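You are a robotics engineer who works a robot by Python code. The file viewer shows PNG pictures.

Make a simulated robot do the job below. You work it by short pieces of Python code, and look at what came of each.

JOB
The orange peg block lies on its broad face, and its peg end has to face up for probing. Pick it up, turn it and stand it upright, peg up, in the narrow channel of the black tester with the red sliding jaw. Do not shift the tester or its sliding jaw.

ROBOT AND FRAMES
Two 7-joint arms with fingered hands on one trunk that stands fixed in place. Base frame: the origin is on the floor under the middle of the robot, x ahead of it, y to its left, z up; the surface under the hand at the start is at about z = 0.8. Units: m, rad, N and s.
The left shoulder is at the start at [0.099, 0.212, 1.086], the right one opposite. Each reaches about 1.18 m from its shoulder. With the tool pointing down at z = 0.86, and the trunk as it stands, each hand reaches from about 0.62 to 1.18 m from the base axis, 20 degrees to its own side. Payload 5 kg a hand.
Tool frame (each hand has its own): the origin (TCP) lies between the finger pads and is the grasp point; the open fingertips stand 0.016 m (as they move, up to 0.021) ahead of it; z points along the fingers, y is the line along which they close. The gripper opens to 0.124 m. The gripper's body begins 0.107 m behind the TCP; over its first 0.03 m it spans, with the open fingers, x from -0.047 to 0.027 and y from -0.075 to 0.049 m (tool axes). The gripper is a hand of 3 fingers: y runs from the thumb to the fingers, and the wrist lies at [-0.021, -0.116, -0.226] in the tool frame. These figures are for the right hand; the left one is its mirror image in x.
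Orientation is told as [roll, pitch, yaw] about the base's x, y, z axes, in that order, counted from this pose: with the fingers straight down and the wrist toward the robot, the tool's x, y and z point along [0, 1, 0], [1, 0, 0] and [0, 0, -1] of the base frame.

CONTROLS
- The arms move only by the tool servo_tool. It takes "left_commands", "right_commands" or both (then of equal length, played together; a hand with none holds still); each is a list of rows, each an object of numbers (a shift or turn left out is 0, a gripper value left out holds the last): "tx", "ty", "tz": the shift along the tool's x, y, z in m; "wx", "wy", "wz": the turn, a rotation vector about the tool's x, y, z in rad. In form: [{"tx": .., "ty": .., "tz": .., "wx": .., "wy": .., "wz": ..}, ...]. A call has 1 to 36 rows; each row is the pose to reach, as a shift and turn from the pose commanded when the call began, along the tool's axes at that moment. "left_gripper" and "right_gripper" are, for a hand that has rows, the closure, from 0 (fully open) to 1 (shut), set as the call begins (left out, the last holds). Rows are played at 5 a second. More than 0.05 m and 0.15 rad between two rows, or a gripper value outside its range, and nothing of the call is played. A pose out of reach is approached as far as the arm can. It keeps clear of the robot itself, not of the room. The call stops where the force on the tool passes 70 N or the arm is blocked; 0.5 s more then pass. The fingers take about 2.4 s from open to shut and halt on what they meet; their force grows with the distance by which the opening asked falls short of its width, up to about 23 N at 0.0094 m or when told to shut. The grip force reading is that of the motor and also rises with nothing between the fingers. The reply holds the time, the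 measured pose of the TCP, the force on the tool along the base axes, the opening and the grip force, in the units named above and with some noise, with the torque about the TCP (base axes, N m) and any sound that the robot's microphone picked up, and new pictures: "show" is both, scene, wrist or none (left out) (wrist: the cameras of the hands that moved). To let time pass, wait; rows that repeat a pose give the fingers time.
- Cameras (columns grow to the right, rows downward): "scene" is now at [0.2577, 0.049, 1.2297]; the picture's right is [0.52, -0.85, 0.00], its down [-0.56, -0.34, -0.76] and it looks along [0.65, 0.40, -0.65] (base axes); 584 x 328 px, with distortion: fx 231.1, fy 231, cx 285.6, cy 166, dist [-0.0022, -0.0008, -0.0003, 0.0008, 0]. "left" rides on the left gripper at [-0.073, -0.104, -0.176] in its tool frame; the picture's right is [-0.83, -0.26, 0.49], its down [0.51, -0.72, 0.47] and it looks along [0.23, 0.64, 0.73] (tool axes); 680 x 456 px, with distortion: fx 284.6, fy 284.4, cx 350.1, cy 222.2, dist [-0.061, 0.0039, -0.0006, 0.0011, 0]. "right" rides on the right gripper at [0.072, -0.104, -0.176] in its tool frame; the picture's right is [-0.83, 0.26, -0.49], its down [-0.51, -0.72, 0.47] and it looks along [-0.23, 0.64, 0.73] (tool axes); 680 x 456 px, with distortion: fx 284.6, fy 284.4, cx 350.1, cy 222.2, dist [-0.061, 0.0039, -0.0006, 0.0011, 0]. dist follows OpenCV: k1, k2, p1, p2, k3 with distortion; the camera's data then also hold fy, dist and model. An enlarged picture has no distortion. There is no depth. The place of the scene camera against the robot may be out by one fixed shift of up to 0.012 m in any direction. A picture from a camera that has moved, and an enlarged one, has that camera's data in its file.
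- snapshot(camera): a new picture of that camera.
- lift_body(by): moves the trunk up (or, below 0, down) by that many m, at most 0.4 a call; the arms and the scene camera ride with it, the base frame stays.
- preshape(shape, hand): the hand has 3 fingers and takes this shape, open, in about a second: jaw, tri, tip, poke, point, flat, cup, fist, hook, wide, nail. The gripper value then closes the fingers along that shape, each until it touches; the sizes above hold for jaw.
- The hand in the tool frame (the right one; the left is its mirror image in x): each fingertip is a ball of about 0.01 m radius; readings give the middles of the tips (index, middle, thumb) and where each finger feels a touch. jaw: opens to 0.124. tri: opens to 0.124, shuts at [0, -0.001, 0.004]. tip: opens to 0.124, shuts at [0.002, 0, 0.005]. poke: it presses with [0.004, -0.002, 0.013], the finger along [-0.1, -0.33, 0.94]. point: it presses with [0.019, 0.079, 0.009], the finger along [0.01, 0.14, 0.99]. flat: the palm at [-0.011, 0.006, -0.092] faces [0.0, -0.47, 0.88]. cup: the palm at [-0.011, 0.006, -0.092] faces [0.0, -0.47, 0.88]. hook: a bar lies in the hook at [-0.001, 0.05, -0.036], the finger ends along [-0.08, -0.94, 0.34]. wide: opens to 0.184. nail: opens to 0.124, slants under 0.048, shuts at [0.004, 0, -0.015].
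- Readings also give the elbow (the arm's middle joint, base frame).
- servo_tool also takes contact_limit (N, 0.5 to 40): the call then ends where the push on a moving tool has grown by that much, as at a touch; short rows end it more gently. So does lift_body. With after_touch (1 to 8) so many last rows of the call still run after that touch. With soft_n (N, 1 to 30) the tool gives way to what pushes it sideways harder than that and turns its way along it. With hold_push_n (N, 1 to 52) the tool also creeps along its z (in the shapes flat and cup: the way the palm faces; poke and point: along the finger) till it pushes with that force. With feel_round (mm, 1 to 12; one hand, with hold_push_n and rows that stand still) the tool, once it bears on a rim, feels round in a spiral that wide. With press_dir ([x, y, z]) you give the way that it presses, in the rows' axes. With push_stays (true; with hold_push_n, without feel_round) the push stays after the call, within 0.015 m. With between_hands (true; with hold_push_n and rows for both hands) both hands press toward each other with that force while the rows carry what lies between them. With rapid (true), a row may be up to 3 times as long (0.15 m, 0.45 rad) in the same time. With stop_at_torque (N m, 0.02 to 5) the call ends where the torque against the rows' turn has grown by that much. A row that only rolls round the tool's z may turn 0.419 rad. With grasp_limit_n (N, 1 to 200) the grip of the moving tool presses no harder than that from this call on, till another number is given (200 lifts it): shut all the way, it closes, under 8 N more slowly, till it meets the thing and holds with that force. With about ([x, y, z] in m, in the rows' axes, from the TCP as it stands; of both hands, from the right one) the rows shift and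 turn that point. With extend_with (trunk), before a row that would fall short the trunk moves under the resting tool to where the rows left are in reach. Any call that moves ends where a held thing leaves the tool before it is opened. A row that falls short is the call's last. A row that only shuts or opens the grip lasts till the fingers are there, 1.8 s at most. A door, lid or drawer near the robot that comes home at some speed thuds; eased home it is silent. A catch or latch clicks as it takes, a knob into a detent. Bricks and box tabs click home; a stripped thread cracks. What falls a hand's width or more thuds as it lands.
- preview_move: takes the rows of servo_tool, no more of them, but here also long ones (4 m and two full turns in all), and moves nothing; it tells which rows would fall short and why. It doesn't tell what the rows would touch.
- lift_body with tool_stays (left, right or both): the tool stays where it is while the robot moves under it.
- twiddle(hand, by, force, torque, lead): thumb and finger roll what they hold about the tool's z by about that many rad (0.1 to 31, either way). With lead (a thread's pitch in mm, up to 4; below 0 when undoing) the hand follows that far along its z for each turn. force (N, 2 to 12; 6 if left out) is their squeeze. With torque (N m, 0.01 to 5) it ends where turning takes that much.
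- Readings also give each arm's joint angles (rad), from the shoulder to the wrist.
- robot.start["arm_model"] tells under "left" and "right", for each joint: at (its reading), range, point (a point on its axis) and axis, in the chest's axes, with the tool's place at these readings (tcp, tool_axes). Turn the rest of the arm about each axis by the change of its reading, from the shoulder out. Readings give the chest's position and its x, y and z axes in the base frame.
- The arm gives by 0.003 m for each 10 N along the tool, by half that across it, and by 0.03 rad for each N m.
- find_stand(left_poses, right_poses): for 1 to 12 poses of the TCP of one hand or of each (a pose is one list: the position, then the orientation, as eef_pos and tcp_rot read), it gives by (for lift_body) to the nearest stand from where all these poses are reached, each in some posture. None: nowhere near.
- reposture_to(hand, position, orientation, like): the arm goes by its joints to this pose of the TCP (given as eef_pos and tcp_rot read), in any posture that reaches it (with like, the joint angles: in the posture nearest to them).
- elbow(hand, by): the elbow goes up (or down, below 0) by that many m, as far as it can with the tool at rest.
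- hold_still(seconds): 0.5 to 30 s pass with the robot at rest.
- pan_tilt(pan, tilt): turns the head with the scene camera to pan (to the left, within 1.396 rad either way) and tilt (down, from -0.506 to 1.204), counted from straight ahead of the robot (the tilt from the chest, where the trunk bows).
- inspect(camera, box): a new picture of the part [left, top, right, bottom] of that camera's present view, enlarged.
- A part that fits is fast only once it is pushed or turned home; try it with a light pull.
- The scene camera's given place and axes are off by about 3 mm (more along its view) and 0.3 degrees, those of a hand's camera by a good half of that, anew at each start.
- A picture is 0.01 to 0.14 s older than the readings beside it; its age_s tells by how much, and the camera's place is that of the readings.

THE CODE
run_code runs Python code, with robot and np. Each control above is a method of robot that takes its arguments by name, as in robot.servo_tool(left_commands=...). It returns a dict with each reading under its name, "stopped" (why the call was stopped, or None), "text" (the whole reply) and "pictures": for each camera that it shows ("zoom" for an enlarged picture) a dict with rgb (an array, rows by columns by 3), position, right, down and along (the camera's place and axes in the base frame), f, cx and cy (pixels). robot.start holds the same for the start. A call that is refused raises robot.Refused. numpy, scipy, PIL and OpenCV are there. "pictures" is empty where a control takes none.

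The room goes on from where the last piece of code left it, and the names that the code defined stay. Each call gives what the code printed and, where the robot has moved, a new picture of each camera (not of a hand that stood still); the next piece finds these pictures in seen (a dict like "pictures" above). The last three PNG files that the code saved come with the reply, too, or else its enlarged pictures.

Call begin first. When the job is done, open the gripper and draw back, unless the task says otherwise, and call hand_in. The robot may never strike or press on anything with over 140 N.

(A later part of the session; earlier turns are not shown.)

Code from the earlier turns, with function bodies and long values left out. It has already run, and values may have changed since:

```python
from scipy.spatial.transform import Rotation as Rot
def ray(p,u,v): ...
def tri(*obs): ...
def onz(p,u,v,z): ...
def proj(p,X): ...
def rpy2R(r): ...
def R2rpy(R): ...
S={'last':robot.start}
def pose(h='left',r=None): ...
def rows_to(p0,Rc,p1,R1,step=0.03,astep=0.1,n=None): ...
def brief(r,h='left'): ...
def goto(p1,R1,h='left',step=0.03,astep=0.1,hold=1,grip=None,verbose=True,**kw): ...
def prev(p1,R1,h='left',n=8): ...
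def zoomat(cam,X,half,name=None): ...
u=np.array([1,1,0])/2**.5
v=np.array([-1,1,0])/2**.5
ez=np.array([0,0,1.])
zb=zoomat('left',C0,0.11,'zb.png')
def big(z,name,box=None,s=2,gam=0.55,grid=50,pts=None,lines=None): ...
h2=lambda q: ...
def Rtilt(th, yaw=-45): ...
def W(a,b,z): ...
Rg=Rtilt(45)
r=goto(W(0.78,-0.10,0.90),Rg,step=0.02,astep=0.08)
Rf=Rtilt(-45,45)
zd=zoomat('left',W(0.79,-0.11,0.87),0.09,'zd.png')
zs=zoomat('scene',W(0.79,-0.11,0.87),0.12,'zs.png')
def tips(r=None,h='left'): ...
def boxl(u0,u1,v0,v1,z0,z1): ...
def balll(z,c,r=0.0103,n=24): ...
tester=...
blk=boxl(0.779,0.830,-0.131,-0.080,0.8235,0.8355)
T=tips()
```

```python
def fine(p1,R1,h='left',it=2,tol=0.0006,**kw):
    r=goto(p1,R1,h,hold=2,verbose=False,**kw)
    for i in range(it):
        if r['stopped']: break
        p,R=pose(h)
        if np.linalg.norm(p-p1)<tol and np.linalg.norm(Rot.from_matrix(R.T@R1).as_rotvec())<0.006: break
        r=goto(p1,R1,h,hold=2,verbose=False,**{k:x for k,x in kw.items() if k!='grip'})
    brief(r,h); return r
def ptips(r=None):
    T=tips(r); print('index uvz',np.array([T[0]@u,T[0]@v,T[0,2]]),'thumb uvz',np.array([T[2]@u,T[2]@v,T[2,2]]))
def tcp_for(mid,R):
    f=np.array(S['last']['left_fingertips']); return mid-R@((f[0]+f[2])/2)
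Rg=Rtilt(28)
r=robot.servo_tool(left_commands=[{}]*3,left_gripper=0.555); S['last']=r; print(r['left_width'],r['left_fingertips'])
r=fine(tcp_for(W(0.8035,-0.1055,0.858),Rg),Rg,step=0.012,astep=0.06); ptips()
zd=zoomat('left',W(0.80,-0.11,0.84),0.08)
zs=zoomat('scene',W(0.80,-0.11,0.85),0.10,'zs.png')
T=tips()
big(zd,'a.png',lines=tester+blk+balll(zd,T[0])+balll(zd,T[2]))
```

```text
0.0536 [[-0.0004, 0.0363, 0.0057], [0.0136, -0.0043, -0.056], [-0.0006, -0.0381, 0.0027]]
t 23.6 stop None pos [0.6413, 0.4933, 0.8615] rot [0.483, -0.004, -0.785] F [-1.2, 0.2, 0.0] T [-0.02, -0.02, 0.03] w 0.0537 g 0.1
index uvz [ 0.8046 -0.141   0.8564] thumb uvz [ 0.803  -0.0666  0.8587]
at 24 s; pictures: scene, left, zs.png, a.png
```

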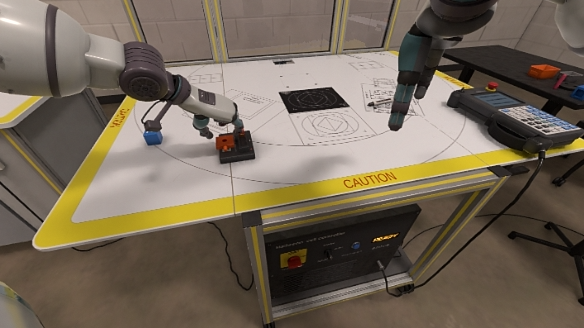

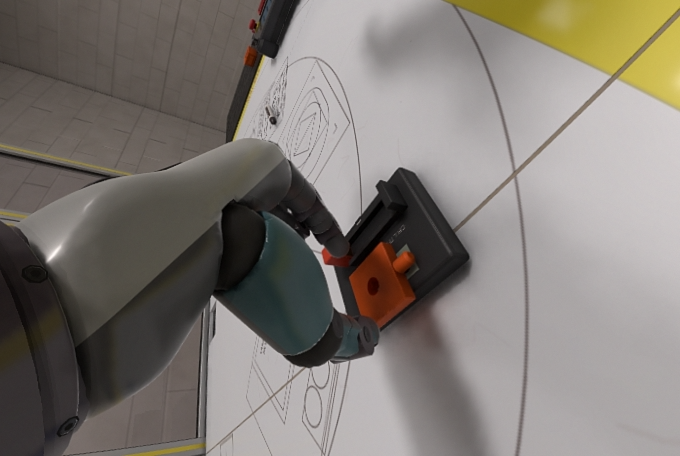

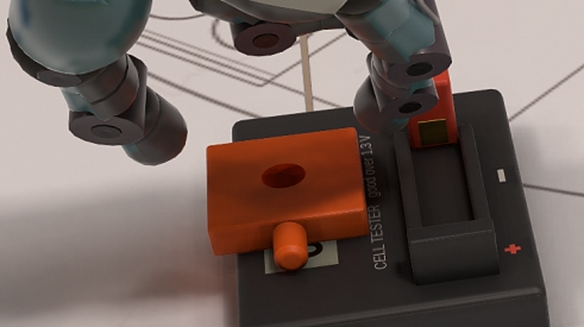

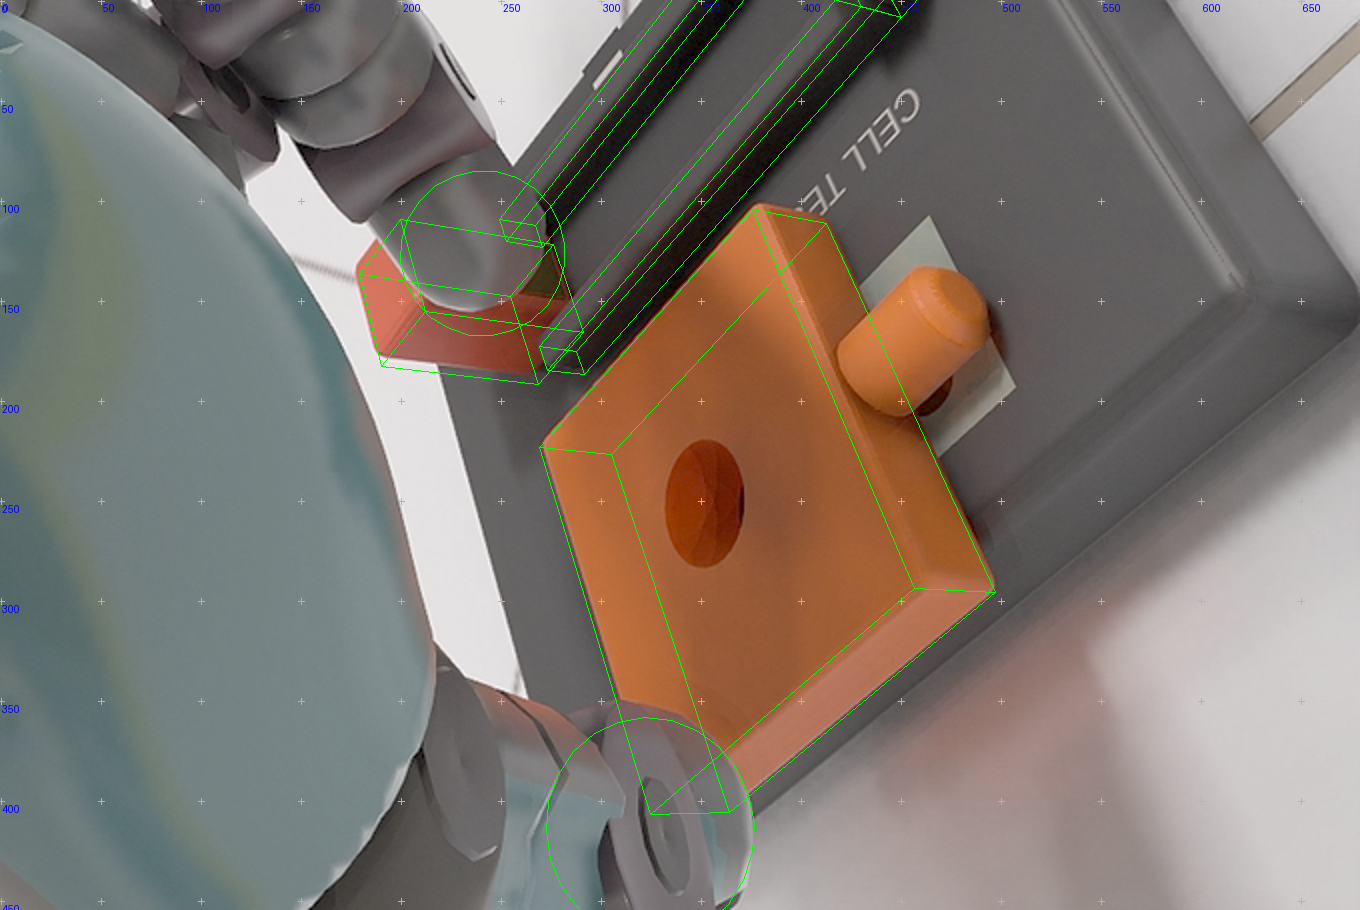

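```python
def Ru(deg): return Rot.from_rotvec(u*np.radians(deg)).as_matrix()
def avg_state(n=4):
    ps=[];fs=[];rs=[];Fs=[]
    for i in range(n):
        r=robot.hold_still(seconds=0.5); ps.append(r['left_eef_pos']);fs.append(r['left_fingertips']);rs.append(r['left_tcp_rot']);Fs.append(r['left_ft_force'])
    r=dict(r); r['left_eef_pos']=np.mean(ps,0); r['left_fingertips']=np.mean(fs,0); r['left_tcp_rot']=np.mean(rs,0); r['left_ft_force']=np.mean(Fs,0)
    S['last']=r; S['sd']=(np.std(ps,0),np.std(fs,0)); return r
r=avg_state(); print(r['left_fingertips'],S['sd'],r['left_ft_force'])
Rg=Ru(-3)@Rtilt(28)
r=fine(tcp_for(W(0.8025,-0.1058,0.848),Rg),Rg,step=0.005); avg_state(2); ptips()
r=goto(tcp_for(W(0.8025,-0.1058,0.8412),Rg),Rg,step=0.002,contact_limit=2.0); r=avg_state(2); ptips(); print(r['left_ft_force']); print(r['text'])
zd=zoomat('left',W(0.80,-0.11,0.84),0.08)
zs=zoomat('scene',W(0.80,-0.11,0.85),0.10,'zs.png')
T=tips()
big(zd,'a.png',lines=tester+blk+balll(zd,T[0])+balll(zd,T[2]))
```

```text
[[-0.0004  0.0363  0.0057]
 [ 0.0136 -0.0043 -0.056 ]
 [-0.0006 -0.0381  0.0027]] (array([0., 0., 0.]), array([[0., 0., 0.],
       [0., 0., 0.],
       [0., 0., 0.]])) [ 0.1   0.1  -0.15]
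t 28.4 stop None pos [0.6391, 0.4914, 0.8527] rot [0.487, -0.059, -0.791] F [-0.3, 0.0, 0.5] T [0.03, 0.04, 0.02] w 0.0537 g 0.0
index uvz [ 0.8014 -0.1411  0.8495] thumb uvz [ 0.8003 -0.0666  0.8477]
t 30.8 stop None pos [0.6442, 0.4906, 0.8449] rot [0.495, -0.053, -0.781] F [0.9, -0.4, 0.4] T [0.01, 0.01, 0.01] w 0.0537 g 0.0
index uvz [ 0.8049 -0.1451  0.8415] thumb uvz [ 0.803  -0.0707  0.8401]
[ 0.8  -0.45  0.55]
time_s: 31.9
left_eef_pos: [0.6442, 0.4906, 0.8448]
left_tcp_rot: [0.495, -0.053, -0.781]
left_ft_force: [0.6, -0.8, 0.7]
left_mean force: [0.07, 0.05, 0.04]
left_ft_torque: [-0.01, -0.02, -0.02]
left_width: 0.0537
left_grasp_force: 0.1
left_shape: tip
left_fingertips: [[-0.0004, 0.0363, 0.0057], [0.0136, -0.0043, -0.056], [-0.0006, -0.0381, 0.0027]]
left_joint angles: [0.761, 1.885, -0.435, 2.159, 1.194, -0.372, -0.082]
left_elbow: [0.115, 0.6704, 1.2223]
right_eef_pos: [0.6905, 0.062, 1.0385]
right_tcp_rot: [-0.002, -0.001, -0.001]
right_ft_force: [-0.7, -0.5, 0.7]
right_mean force: [-0.32, 0.06, 0.25]
right_ft_torque: [0.0, 0.06, -0.01]
right_width: 0.1238
right_grasp_force: 0.0
right_shape: jaw
right_fingertips: [[0.0093, 0.0714, 0.0043], [-0.0154, 0.0715, 0.0054], [0.0002, -0.0723, 0.0026]]
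right_joint angles: [2.323, 0.443, -1.302, 1.974, -2.002, 1.77, -1.719]
right_elbow: [0.5415, -0.3841, 1.1491]
trunk travel left (down, up): [-0.275, 0.288]
chest position: [0.0836, 0.0008, 1.0978]
chest axes: [[0.8069, 0.0, -0.5907], [0.0, 1.0, 0.0], [0.5907, 0.0, 0.8069]]
head pan, tilt: [0.55, 0.71]
at 32 s; pictures: scene, left, zs.png, a.png
```

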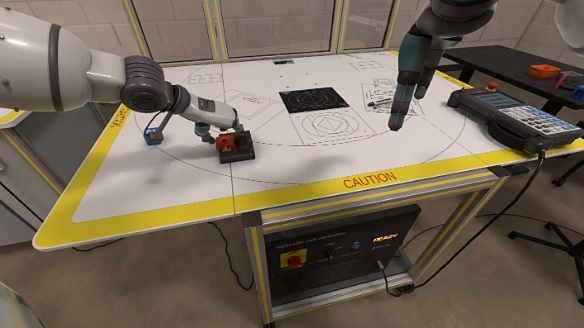

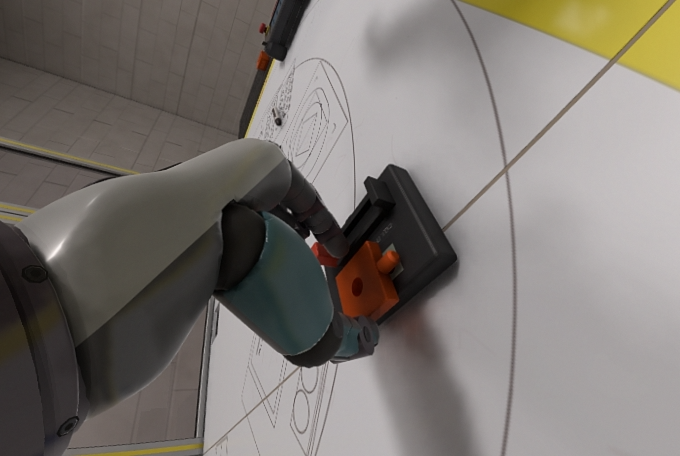

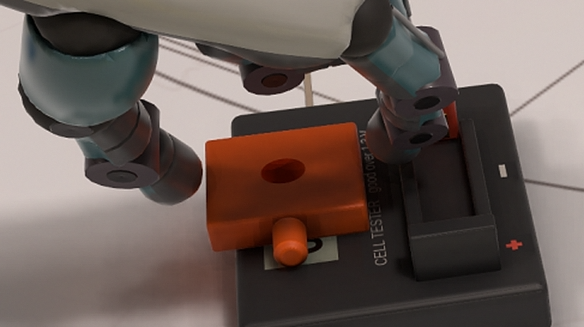

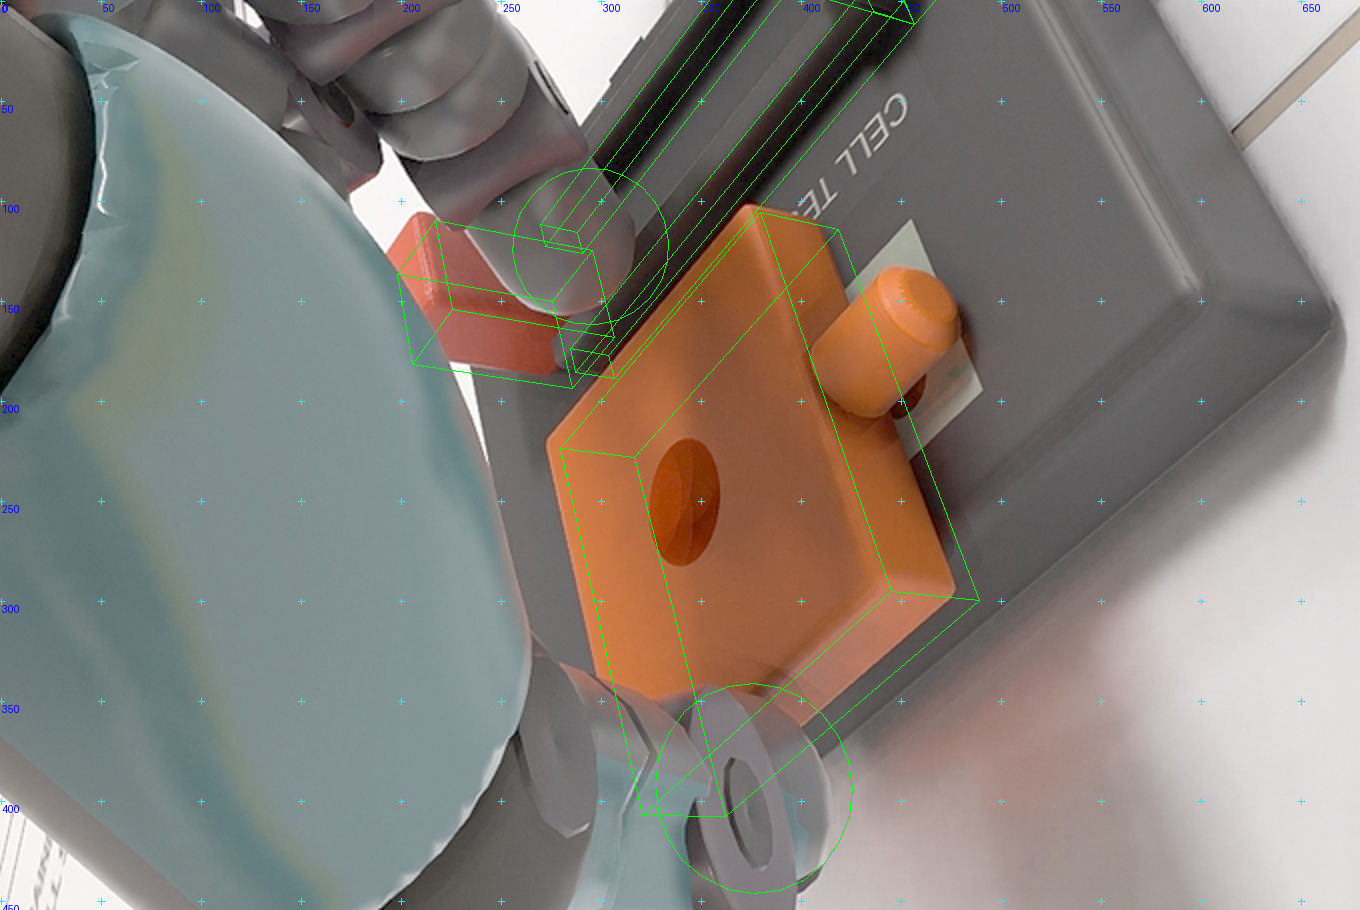

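```python
p,R=pose()
raw=seen['left']
for z in (raw,zd):
    print(R.T@(z['position']-p),R.T@z['along'],R.T@z['right'],z['f'],z['cx'],z['cy'])
big(raw,'a.png',box=[290,160,480,380],s=5,lines=tester+blk+balll(raw,T[0])+balll(raw,T[2]))
z=robot.inspect(camera='left',box=[280,200,450,314])['pictures']['zoom']
print(R.T@(z['position']-p),R.T@z['along'],R.T@z['right'],z['f'],z['cx'],z['cy'])
big(z,'b.png',lines=tester+blk+balll(z,T[0])+balll(z,T[2]))
```

```text
[-0.0718 -0.1045 -0.1777] [0.2294 0.6405 0.7329] [-0.8304 -0.2641  0.4907] 284.6 350.1 222.2
[-0.0718 -0.1045 -0.1777] [0.2294 0.6405 0.7329] [-0.8304 -0.2641  0.4907] 912.9 319.3 42.6
[-0.0718 -0.1045 -0.1777] [0.2294 0.6405 0.7329] [-0.8304 -0.2641  0.4907] 1121.9 280.2 87.9
at 32 s; pictures: a.png, b.png
```

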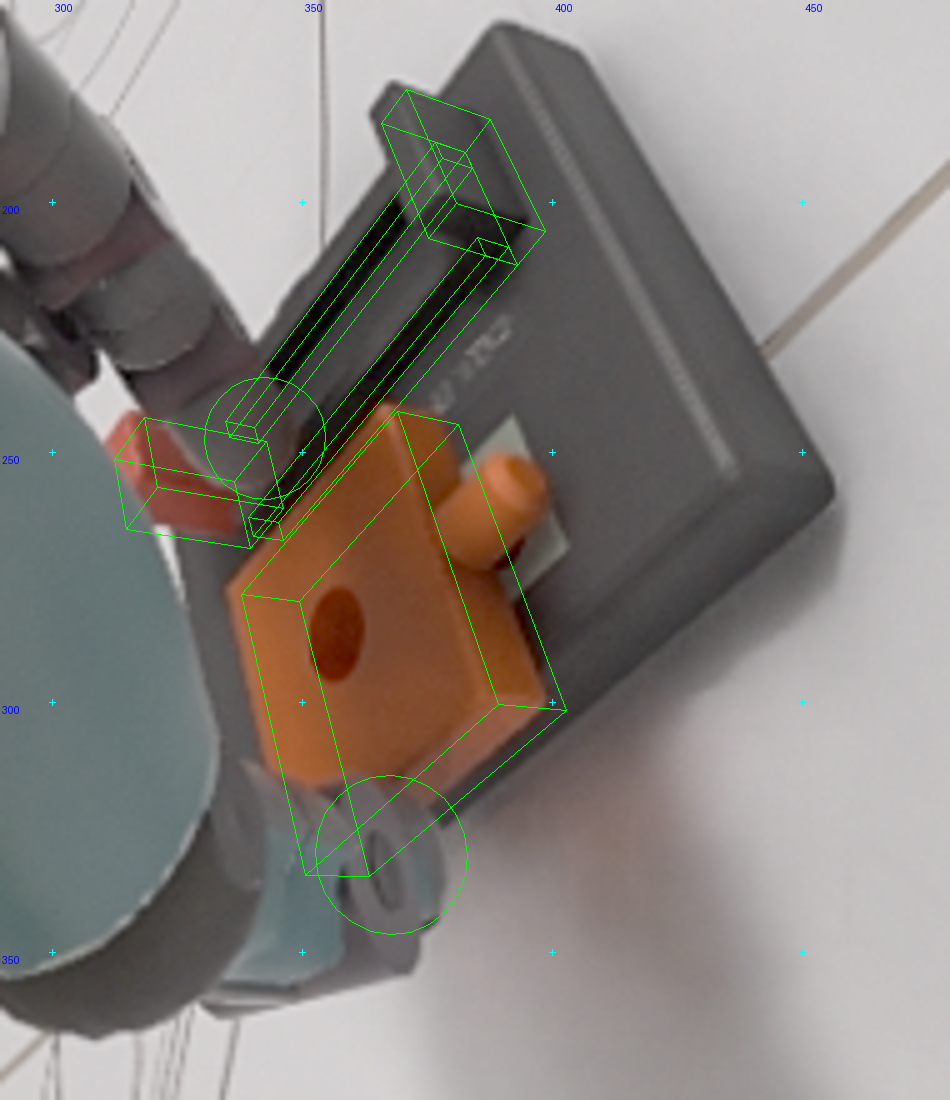

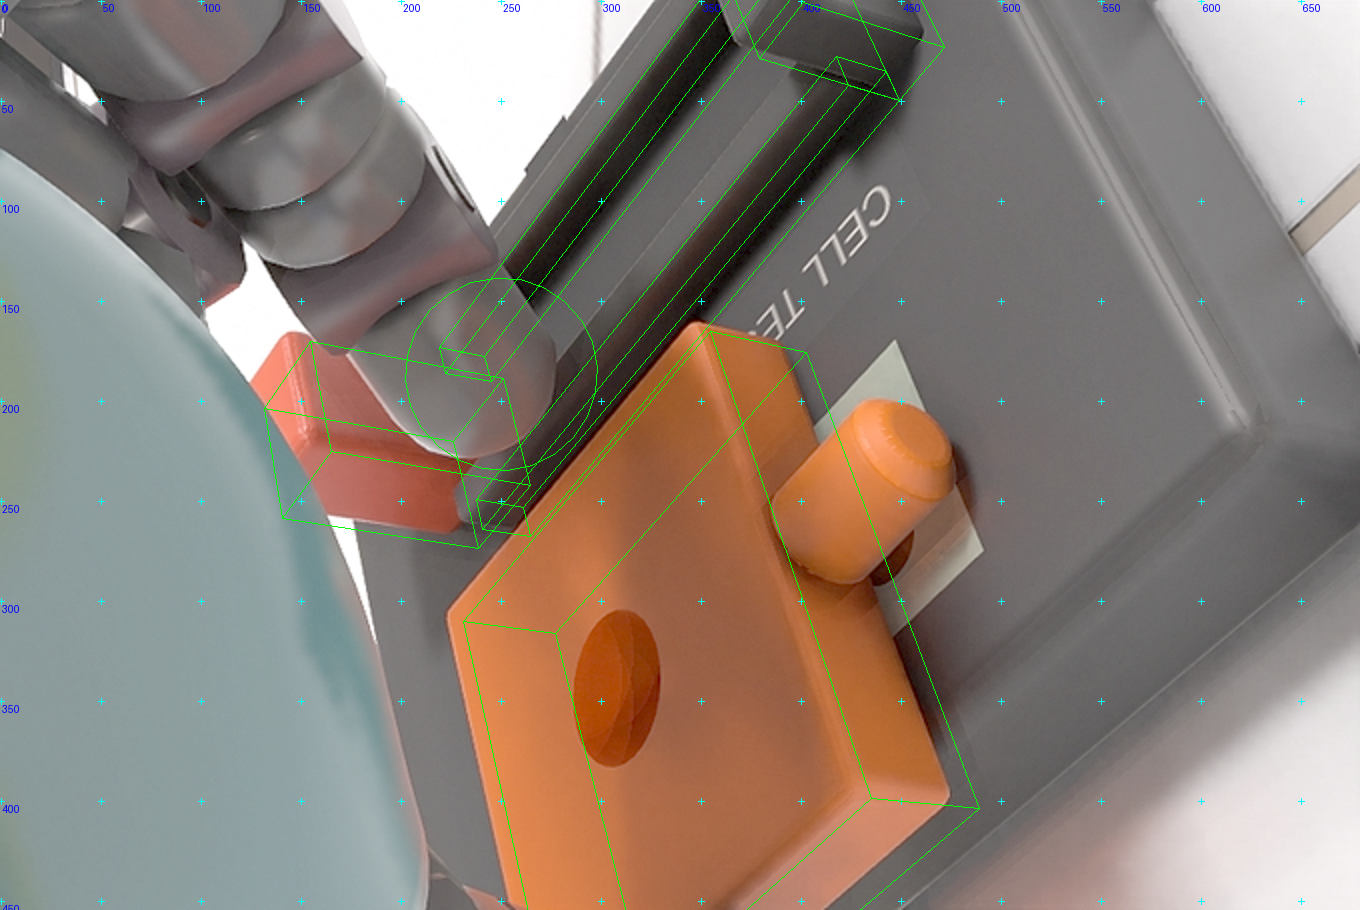

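```python
def rel(du=0,dv=0,dz=0,rot=None,step=0.003,astep=0.05,hold=1,grip=None,verbose=True,**kw):
    p,R=pose()
    R1=R if rot is None else Rot.from_rotvec(rot).as_matrix()@R
    rows=rows_to(p,R,p+W(du,dv,dz),R1,step,astep); rows+=[rows[-1]]*hold
    a={'left_commands':rows}
    if grip is not None: a['left_gripper']=grip
    r=robot.servo_tool(**a,**kw); S['last']=r
    if verbose: brief(r); ptips(r)
    return r
def touchinfo(r):
    for l in r['text'].split('\n'):
        if any(k in l for k in ('touch','sound','mean','fingertips','stop','feel')) and not l.startswith('right'): print('  ',l)
def look(X=None,half=0.07,sh=0.09,over=False):
    X=W(0.80,-0.11,0.84) if X is None else X
    zd=zoomat('left',X,half); zs=zoomat('scene',X+0.008*ez,sh)
    big(zd,'a.png',gam=0.7,lines=(tester+blk) if over else None); big(zs,'b.png',gam=0.7)
    return zd,zs
r=rel(du=-0.001,dv=0.002,dz=-0.0005,contact_limit=2.0)
r=rel(grip=0.72,hold=5,grasp_limit_n=2.5); touchinfo(r)
zd,zs=look()
```

```text
t 32.5 stop None pos [0.6426, 0.4904, 0.8451] rot [0.495, -0.053, -0.781] F [-0.3, -0.7, 0.1] T [0.01, -0.05, 0.0] w 0.0537 g 0.1
index uvz [ 0.8037 -0.1441  0.8418] thumb uvz [ 0.8017 -0.0697  0.8404]
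t 34.4 stop None pos [0.6413, 0.4906, 0.8467] rot [0.496, -0.055, -0.782] F [0.9, 1.1, 2.5] T [-0.05, -0.08, -0.02] w 0.0376 g 2.4
index uvz [ 0.8026 -0.133   0.8432] thumb uvz [ 0.8009 -0.0772  0.8433]
   left_mean force: [0.06, -0.16, 1.31]
   left_fingertips: [[-0.0005, 0.0262, 0.0054], [0.013, -0.004, -0.0633], [-0.0003, -0.0295, 0.0019]]
   left_touch: [[-0.0047, 0.0263, 0.0128], -, [-0.0047, -0.0249, 0.0103]]
at 34 s; pictures: scene, left, a.png, b.png
```

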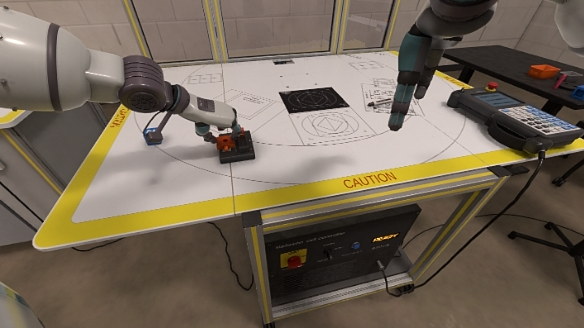

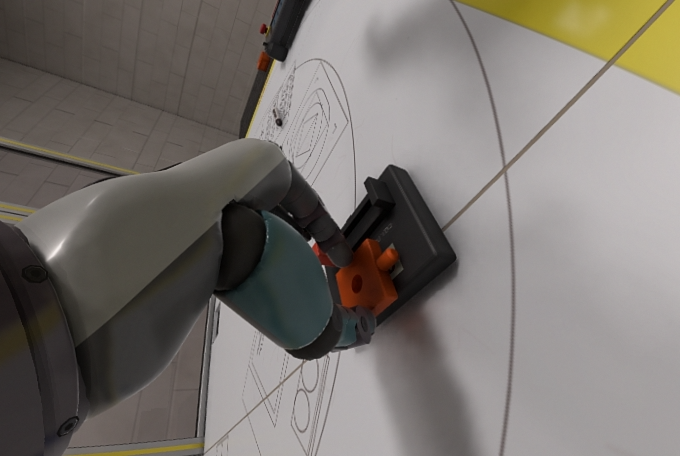

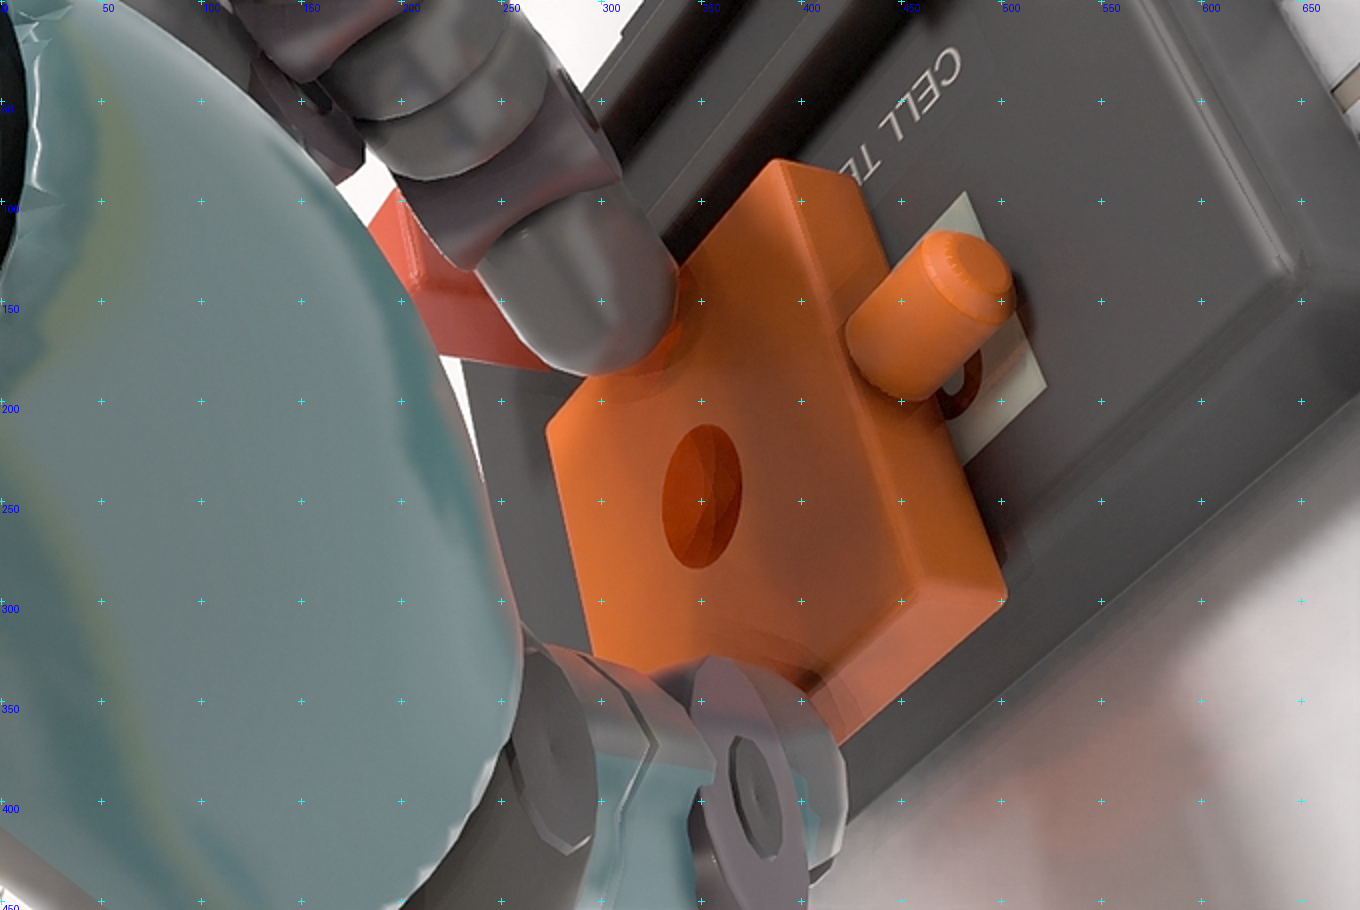

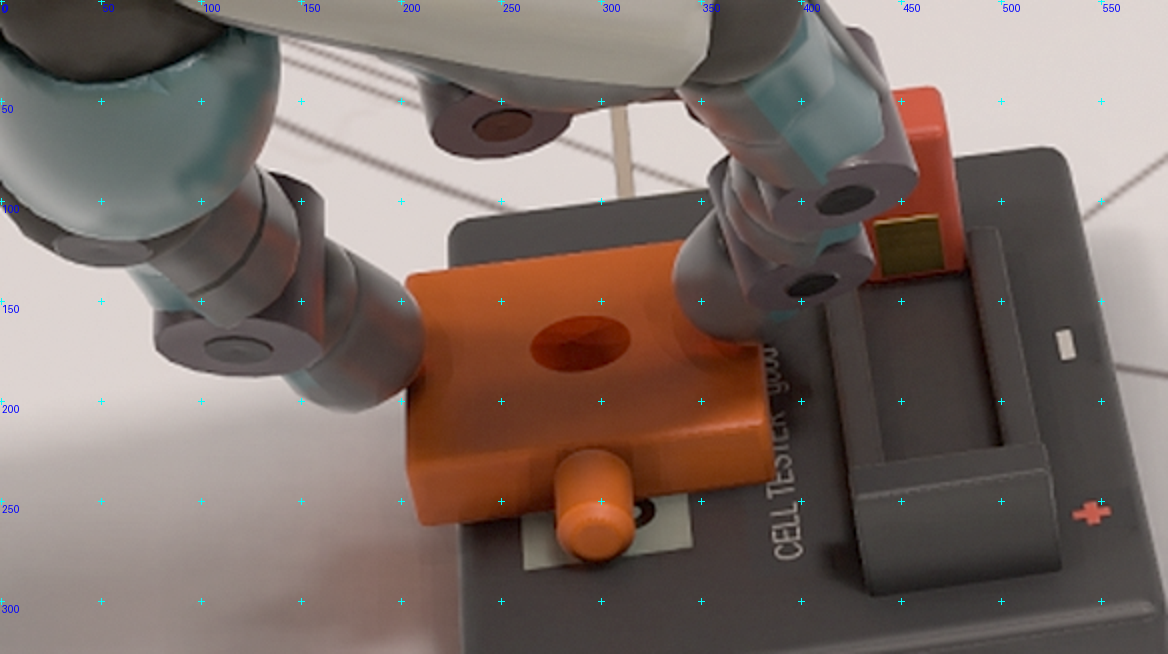

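```python
r=rel(dv=0.005,step=0.001,hold=3,contact_limit=3.0); touchinfo(r)
zd,zs=look()
```

```text
t 36.4 stop None pos [0.6378, 0.4955, 0.8448] rot [0.496, -0.055, -0.782] F [1.1, -0.3, 2.4] T [-0.06, -0.05, -0.01] w 0.0376 g 2.4
index uvz [ 0.8036 -0.127   0.8413] thumb uvz [ 0.8019 -0.0713  0.8414]
   left_mean force: [0.66, -0.52, 3.2]
   left_fingertips: [[-0.0005, 0.0262, 0.0054], [0.013, -0.004, -0.0633], [-0.0003, -0.0295, 0.0019]]
   left_touch: [[-0.0033, 0.0264, 0.0144], -, [-0.004, -0.0243, 0.0097]]
at 36 s; pictures: scene, left, a.png, b.png
```

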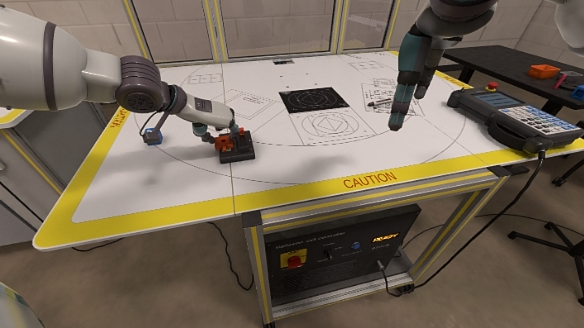

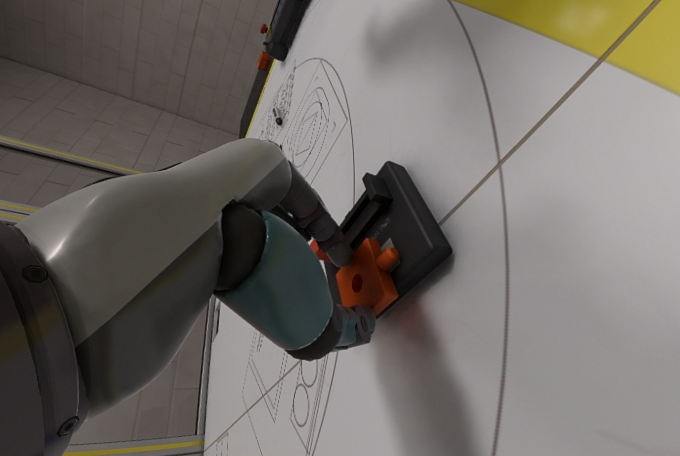

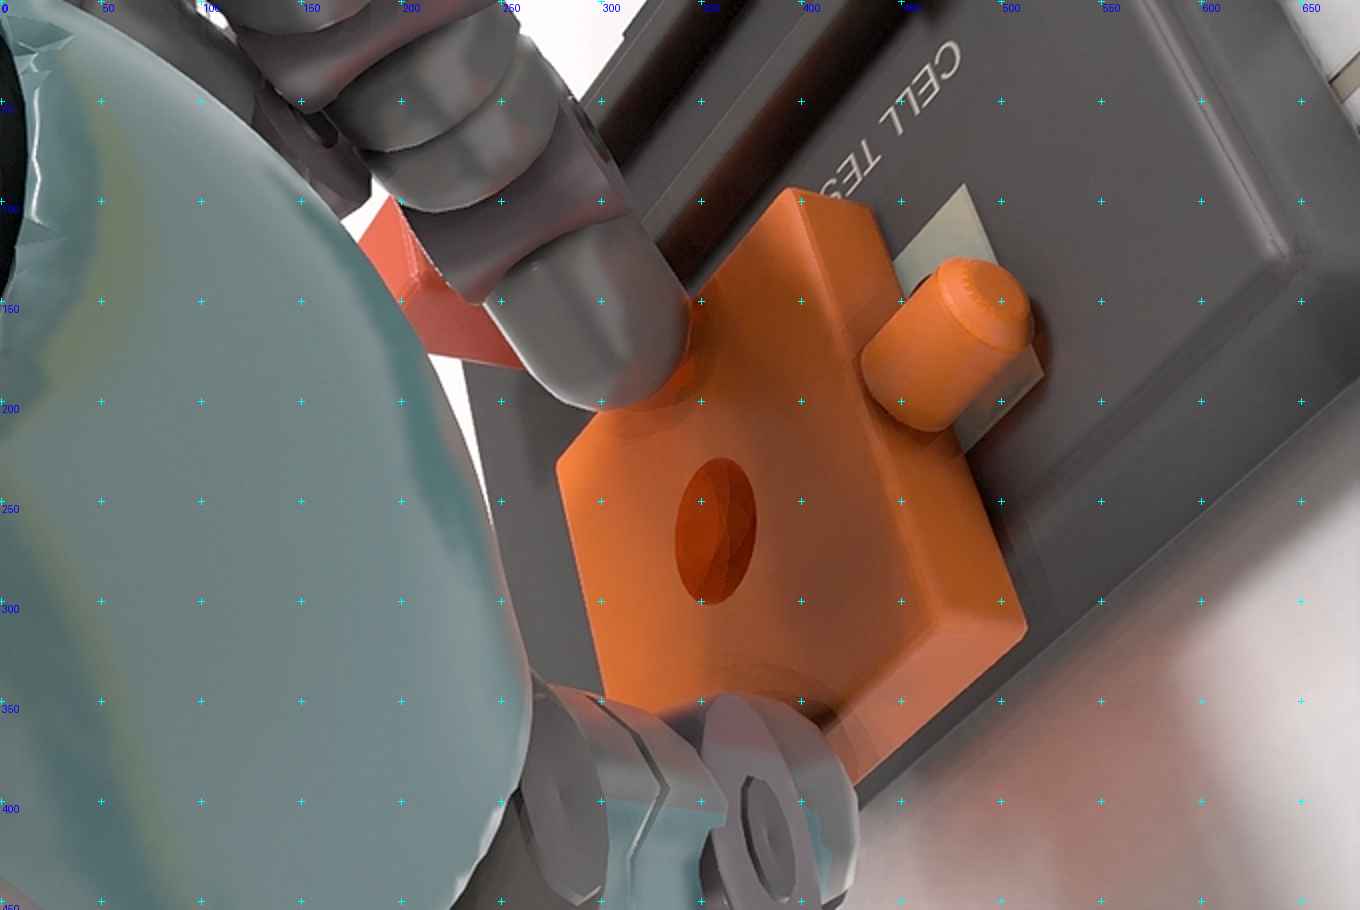

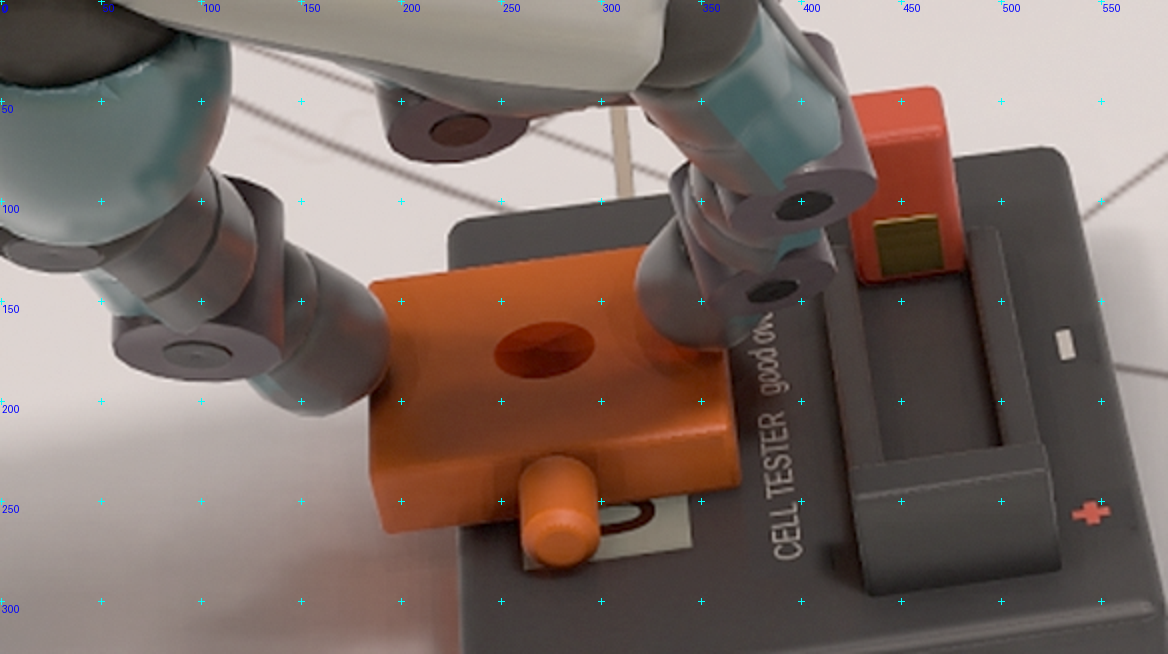

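```python
r=rel(dv=0.0045,dz=0.0005,step=0.001,hold=3,contact_limit=3.0); touchinfo(r)
r=rel(dz=0.012,step=0.002,hold=1); touchinfo(r)
r=rel(grip=0.53,hold=4); touchinfo(r)
zd,zs=look(over=True)
```

```text
t 38.1 stop None pos [0.6341, 0.4991, 0.8462] rot [0.494, -0.055, -0.782] F [0.4, -0.5, 3.6] T [0.0, -0.05, 0.04] w 0.0376 g 1.9
index uvz [ 0.8035 -0.1219  0.8427] thumb uvz [ 0.8018 -0.0661  0.8428]
   left_mean force: [-0.01, -0.2, 3.09]
   left_fingertips: [[-0.0005, 0.0262, 0.0054], [0.013, -0.004, -0.0633], [-0.0003, -0.0295, 0.0019]]
   left_touch: [[-0.0027, 0.0275, 0.014], -, [-0.0039, -0.0239, 0.0103]]
t 39.6 stop stopped in row 6 (left hand): the held thing left the tool; the commanded pose is now the measured one pos [0.6356, 0.4977, 0.8513] rot [0.494, -0.053, -0.782] F [0.4, -0.8, -1.0] T [-0.01, 0.01, 0.0] w 0.0361 g 0.1
index uvz [ 0.802  -0.1247  0.8471] thumb uvz [ 0.802  -0.0692  0.8469]
   left_fingertips: [[-0.0022, 0.0269, 0.0052], [0.0123, -0.0051, -0.0569], [-0.0007, -0.0285, 0.0029]]
   stopped in row 6 (left hand): the held thing left the tool; the commanded pose is now the measured one
t 45.5 stop None pos [0.6355, 0.4976, 0.8514] rot [0.494, -0.053, -0.782] F [0.9, 0.1, 0.4] T [0.01, -0.03, 0.0] w 0.0543 g 0.1
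index uvz [ 0.8033 -0.136   0.849 ] thumb uvz [ 0.8035 -0.0575  0.8456]
   left_mean force: [-0.08, -0.04, 0.05]
   left_fingertips: [[-0.0004, 0.0383, 0.0048], [0.0121, -0.0038, -0.0555], [0.0004, -0.0403, 0.0044]]
at 46 s; pictures: scene, left, a.png, b.png
```

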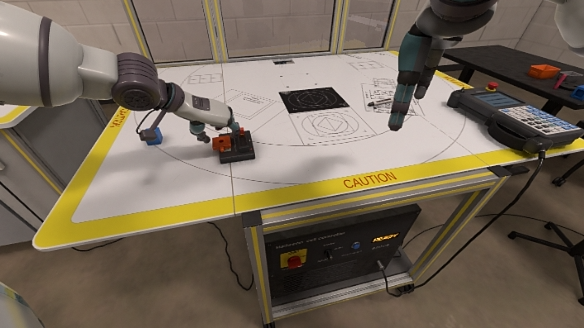

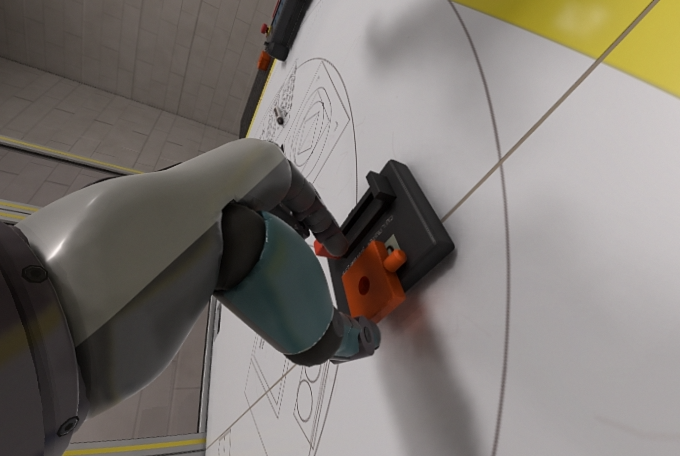

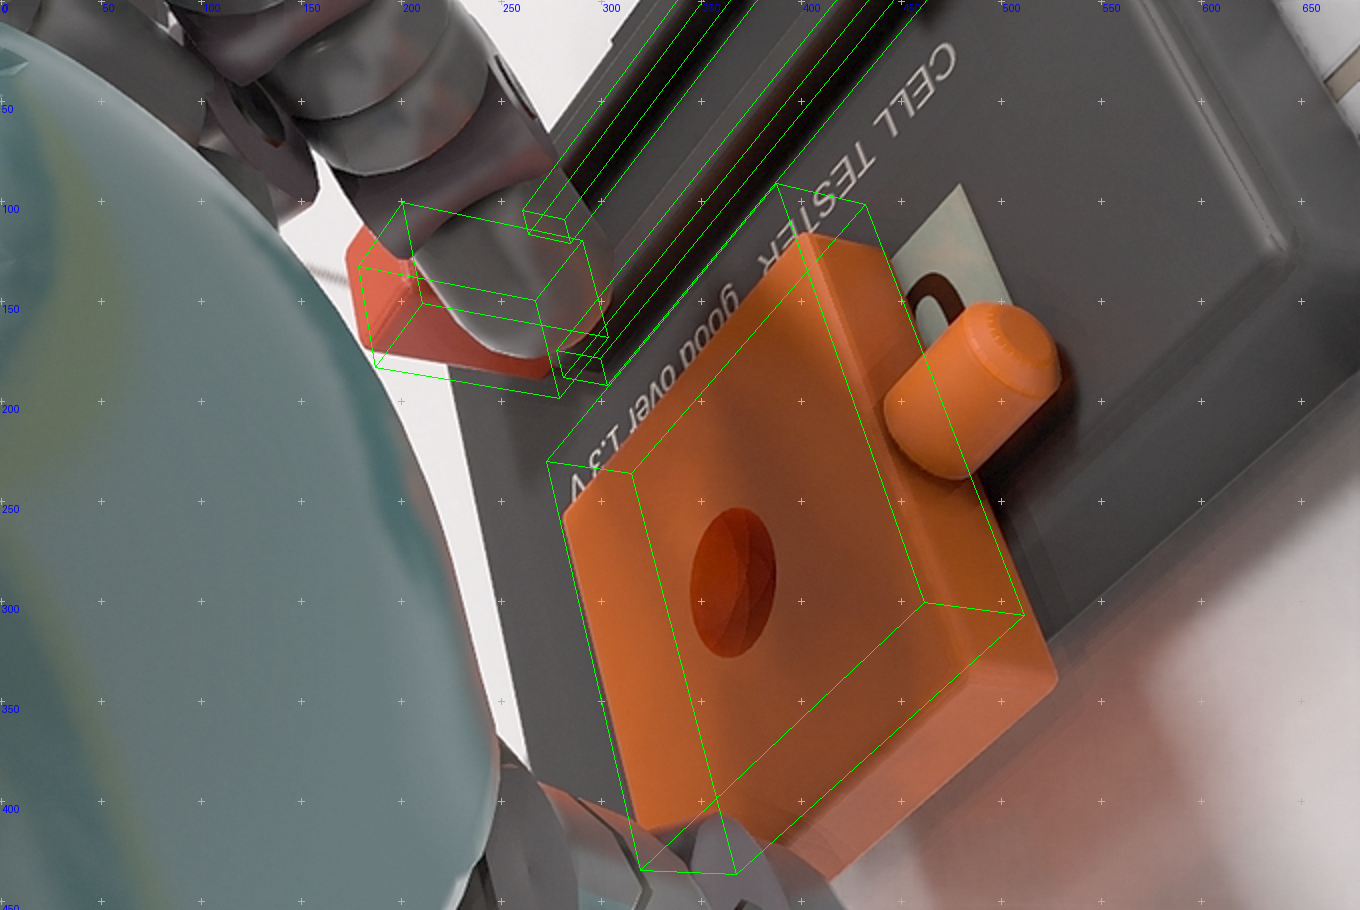

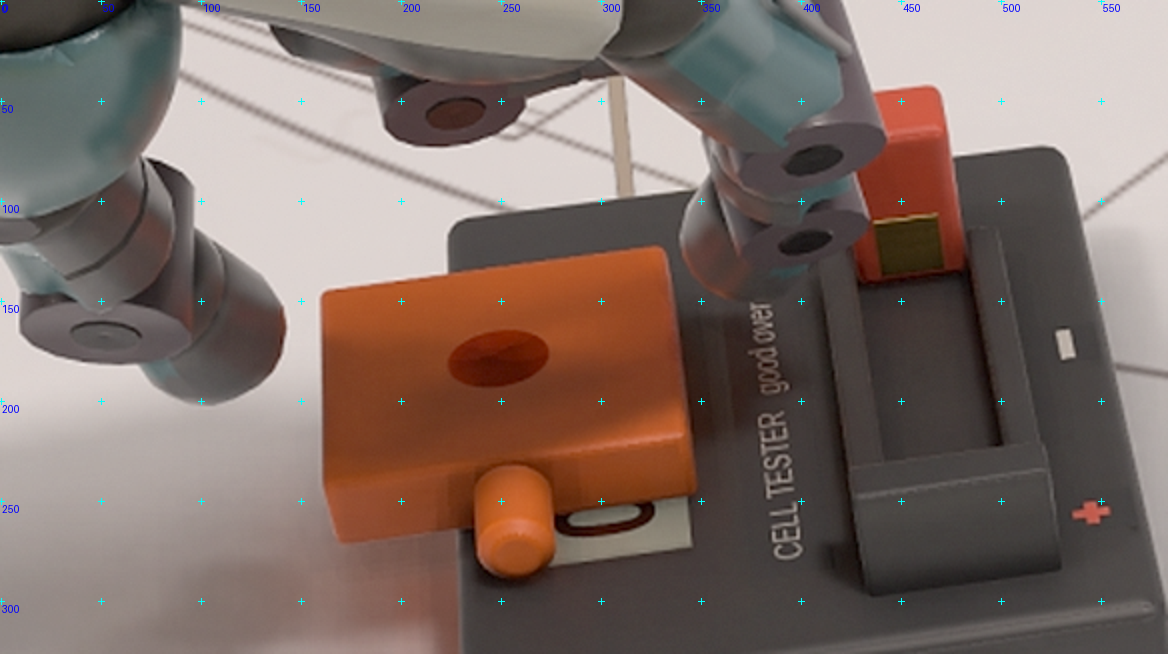

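```python
r=rel(grip=0.565,hold=4)
r=rel(du=-0.0135,dv=0.001,step=0.003,hold=2)
r=rel(dz=-0.008,step=0.002,hold=2,contact_limit=1.5); touchinfo(r)
zd,zs=look()
```

```text
t 46.7 stop None pos [0.6355, 0.4976, 0.8514] rot [0.494, -0.053, -0.782] F [-0.6, 0.2, -0.6] T [-0.01, 0.0, -0.03] w 0.0538 g 0.1
index uvz [ 0.8041 -0.1348  0.8491] thumb uvz [ 0.8031 -0.0597  0.8461]
t 48.2 stop None pos [0.625, 0.4888, 0.8516] rot [0.494, -0.053, -0.782] F [-0.2, -0.5, -0.3] T [0.02, 0.0, 0.0] w 0.0536 g 0.1
index uvz [ 0.7905 -0.1336  0.8493] thumb uvz [ 0.7894 -0.0585  0.8463]
t 49.8 stop None pos [0.6239, 0.4894, 0.8432] rot [0.494, -0.053, -0.782] F [0.2, -1.1, -0.4] T [-0.04, -0.02, 0.0] w 0.0536 g 0.1
index uvz [ 0.7901 -0.1324  0.8409] thumb uvz [ 0.7891 -0.0573  0.8379]
   left_mean force: [0.31, 0.31, -0.2]
   left_fingertips: [[0.0004, 0.0371, 0.0051], [0.0123, -0.0046, -0.0558], [0.0002, -0.038, 0.0038]]
at 50 s; pictures: scene, left, a.png, b.png
```

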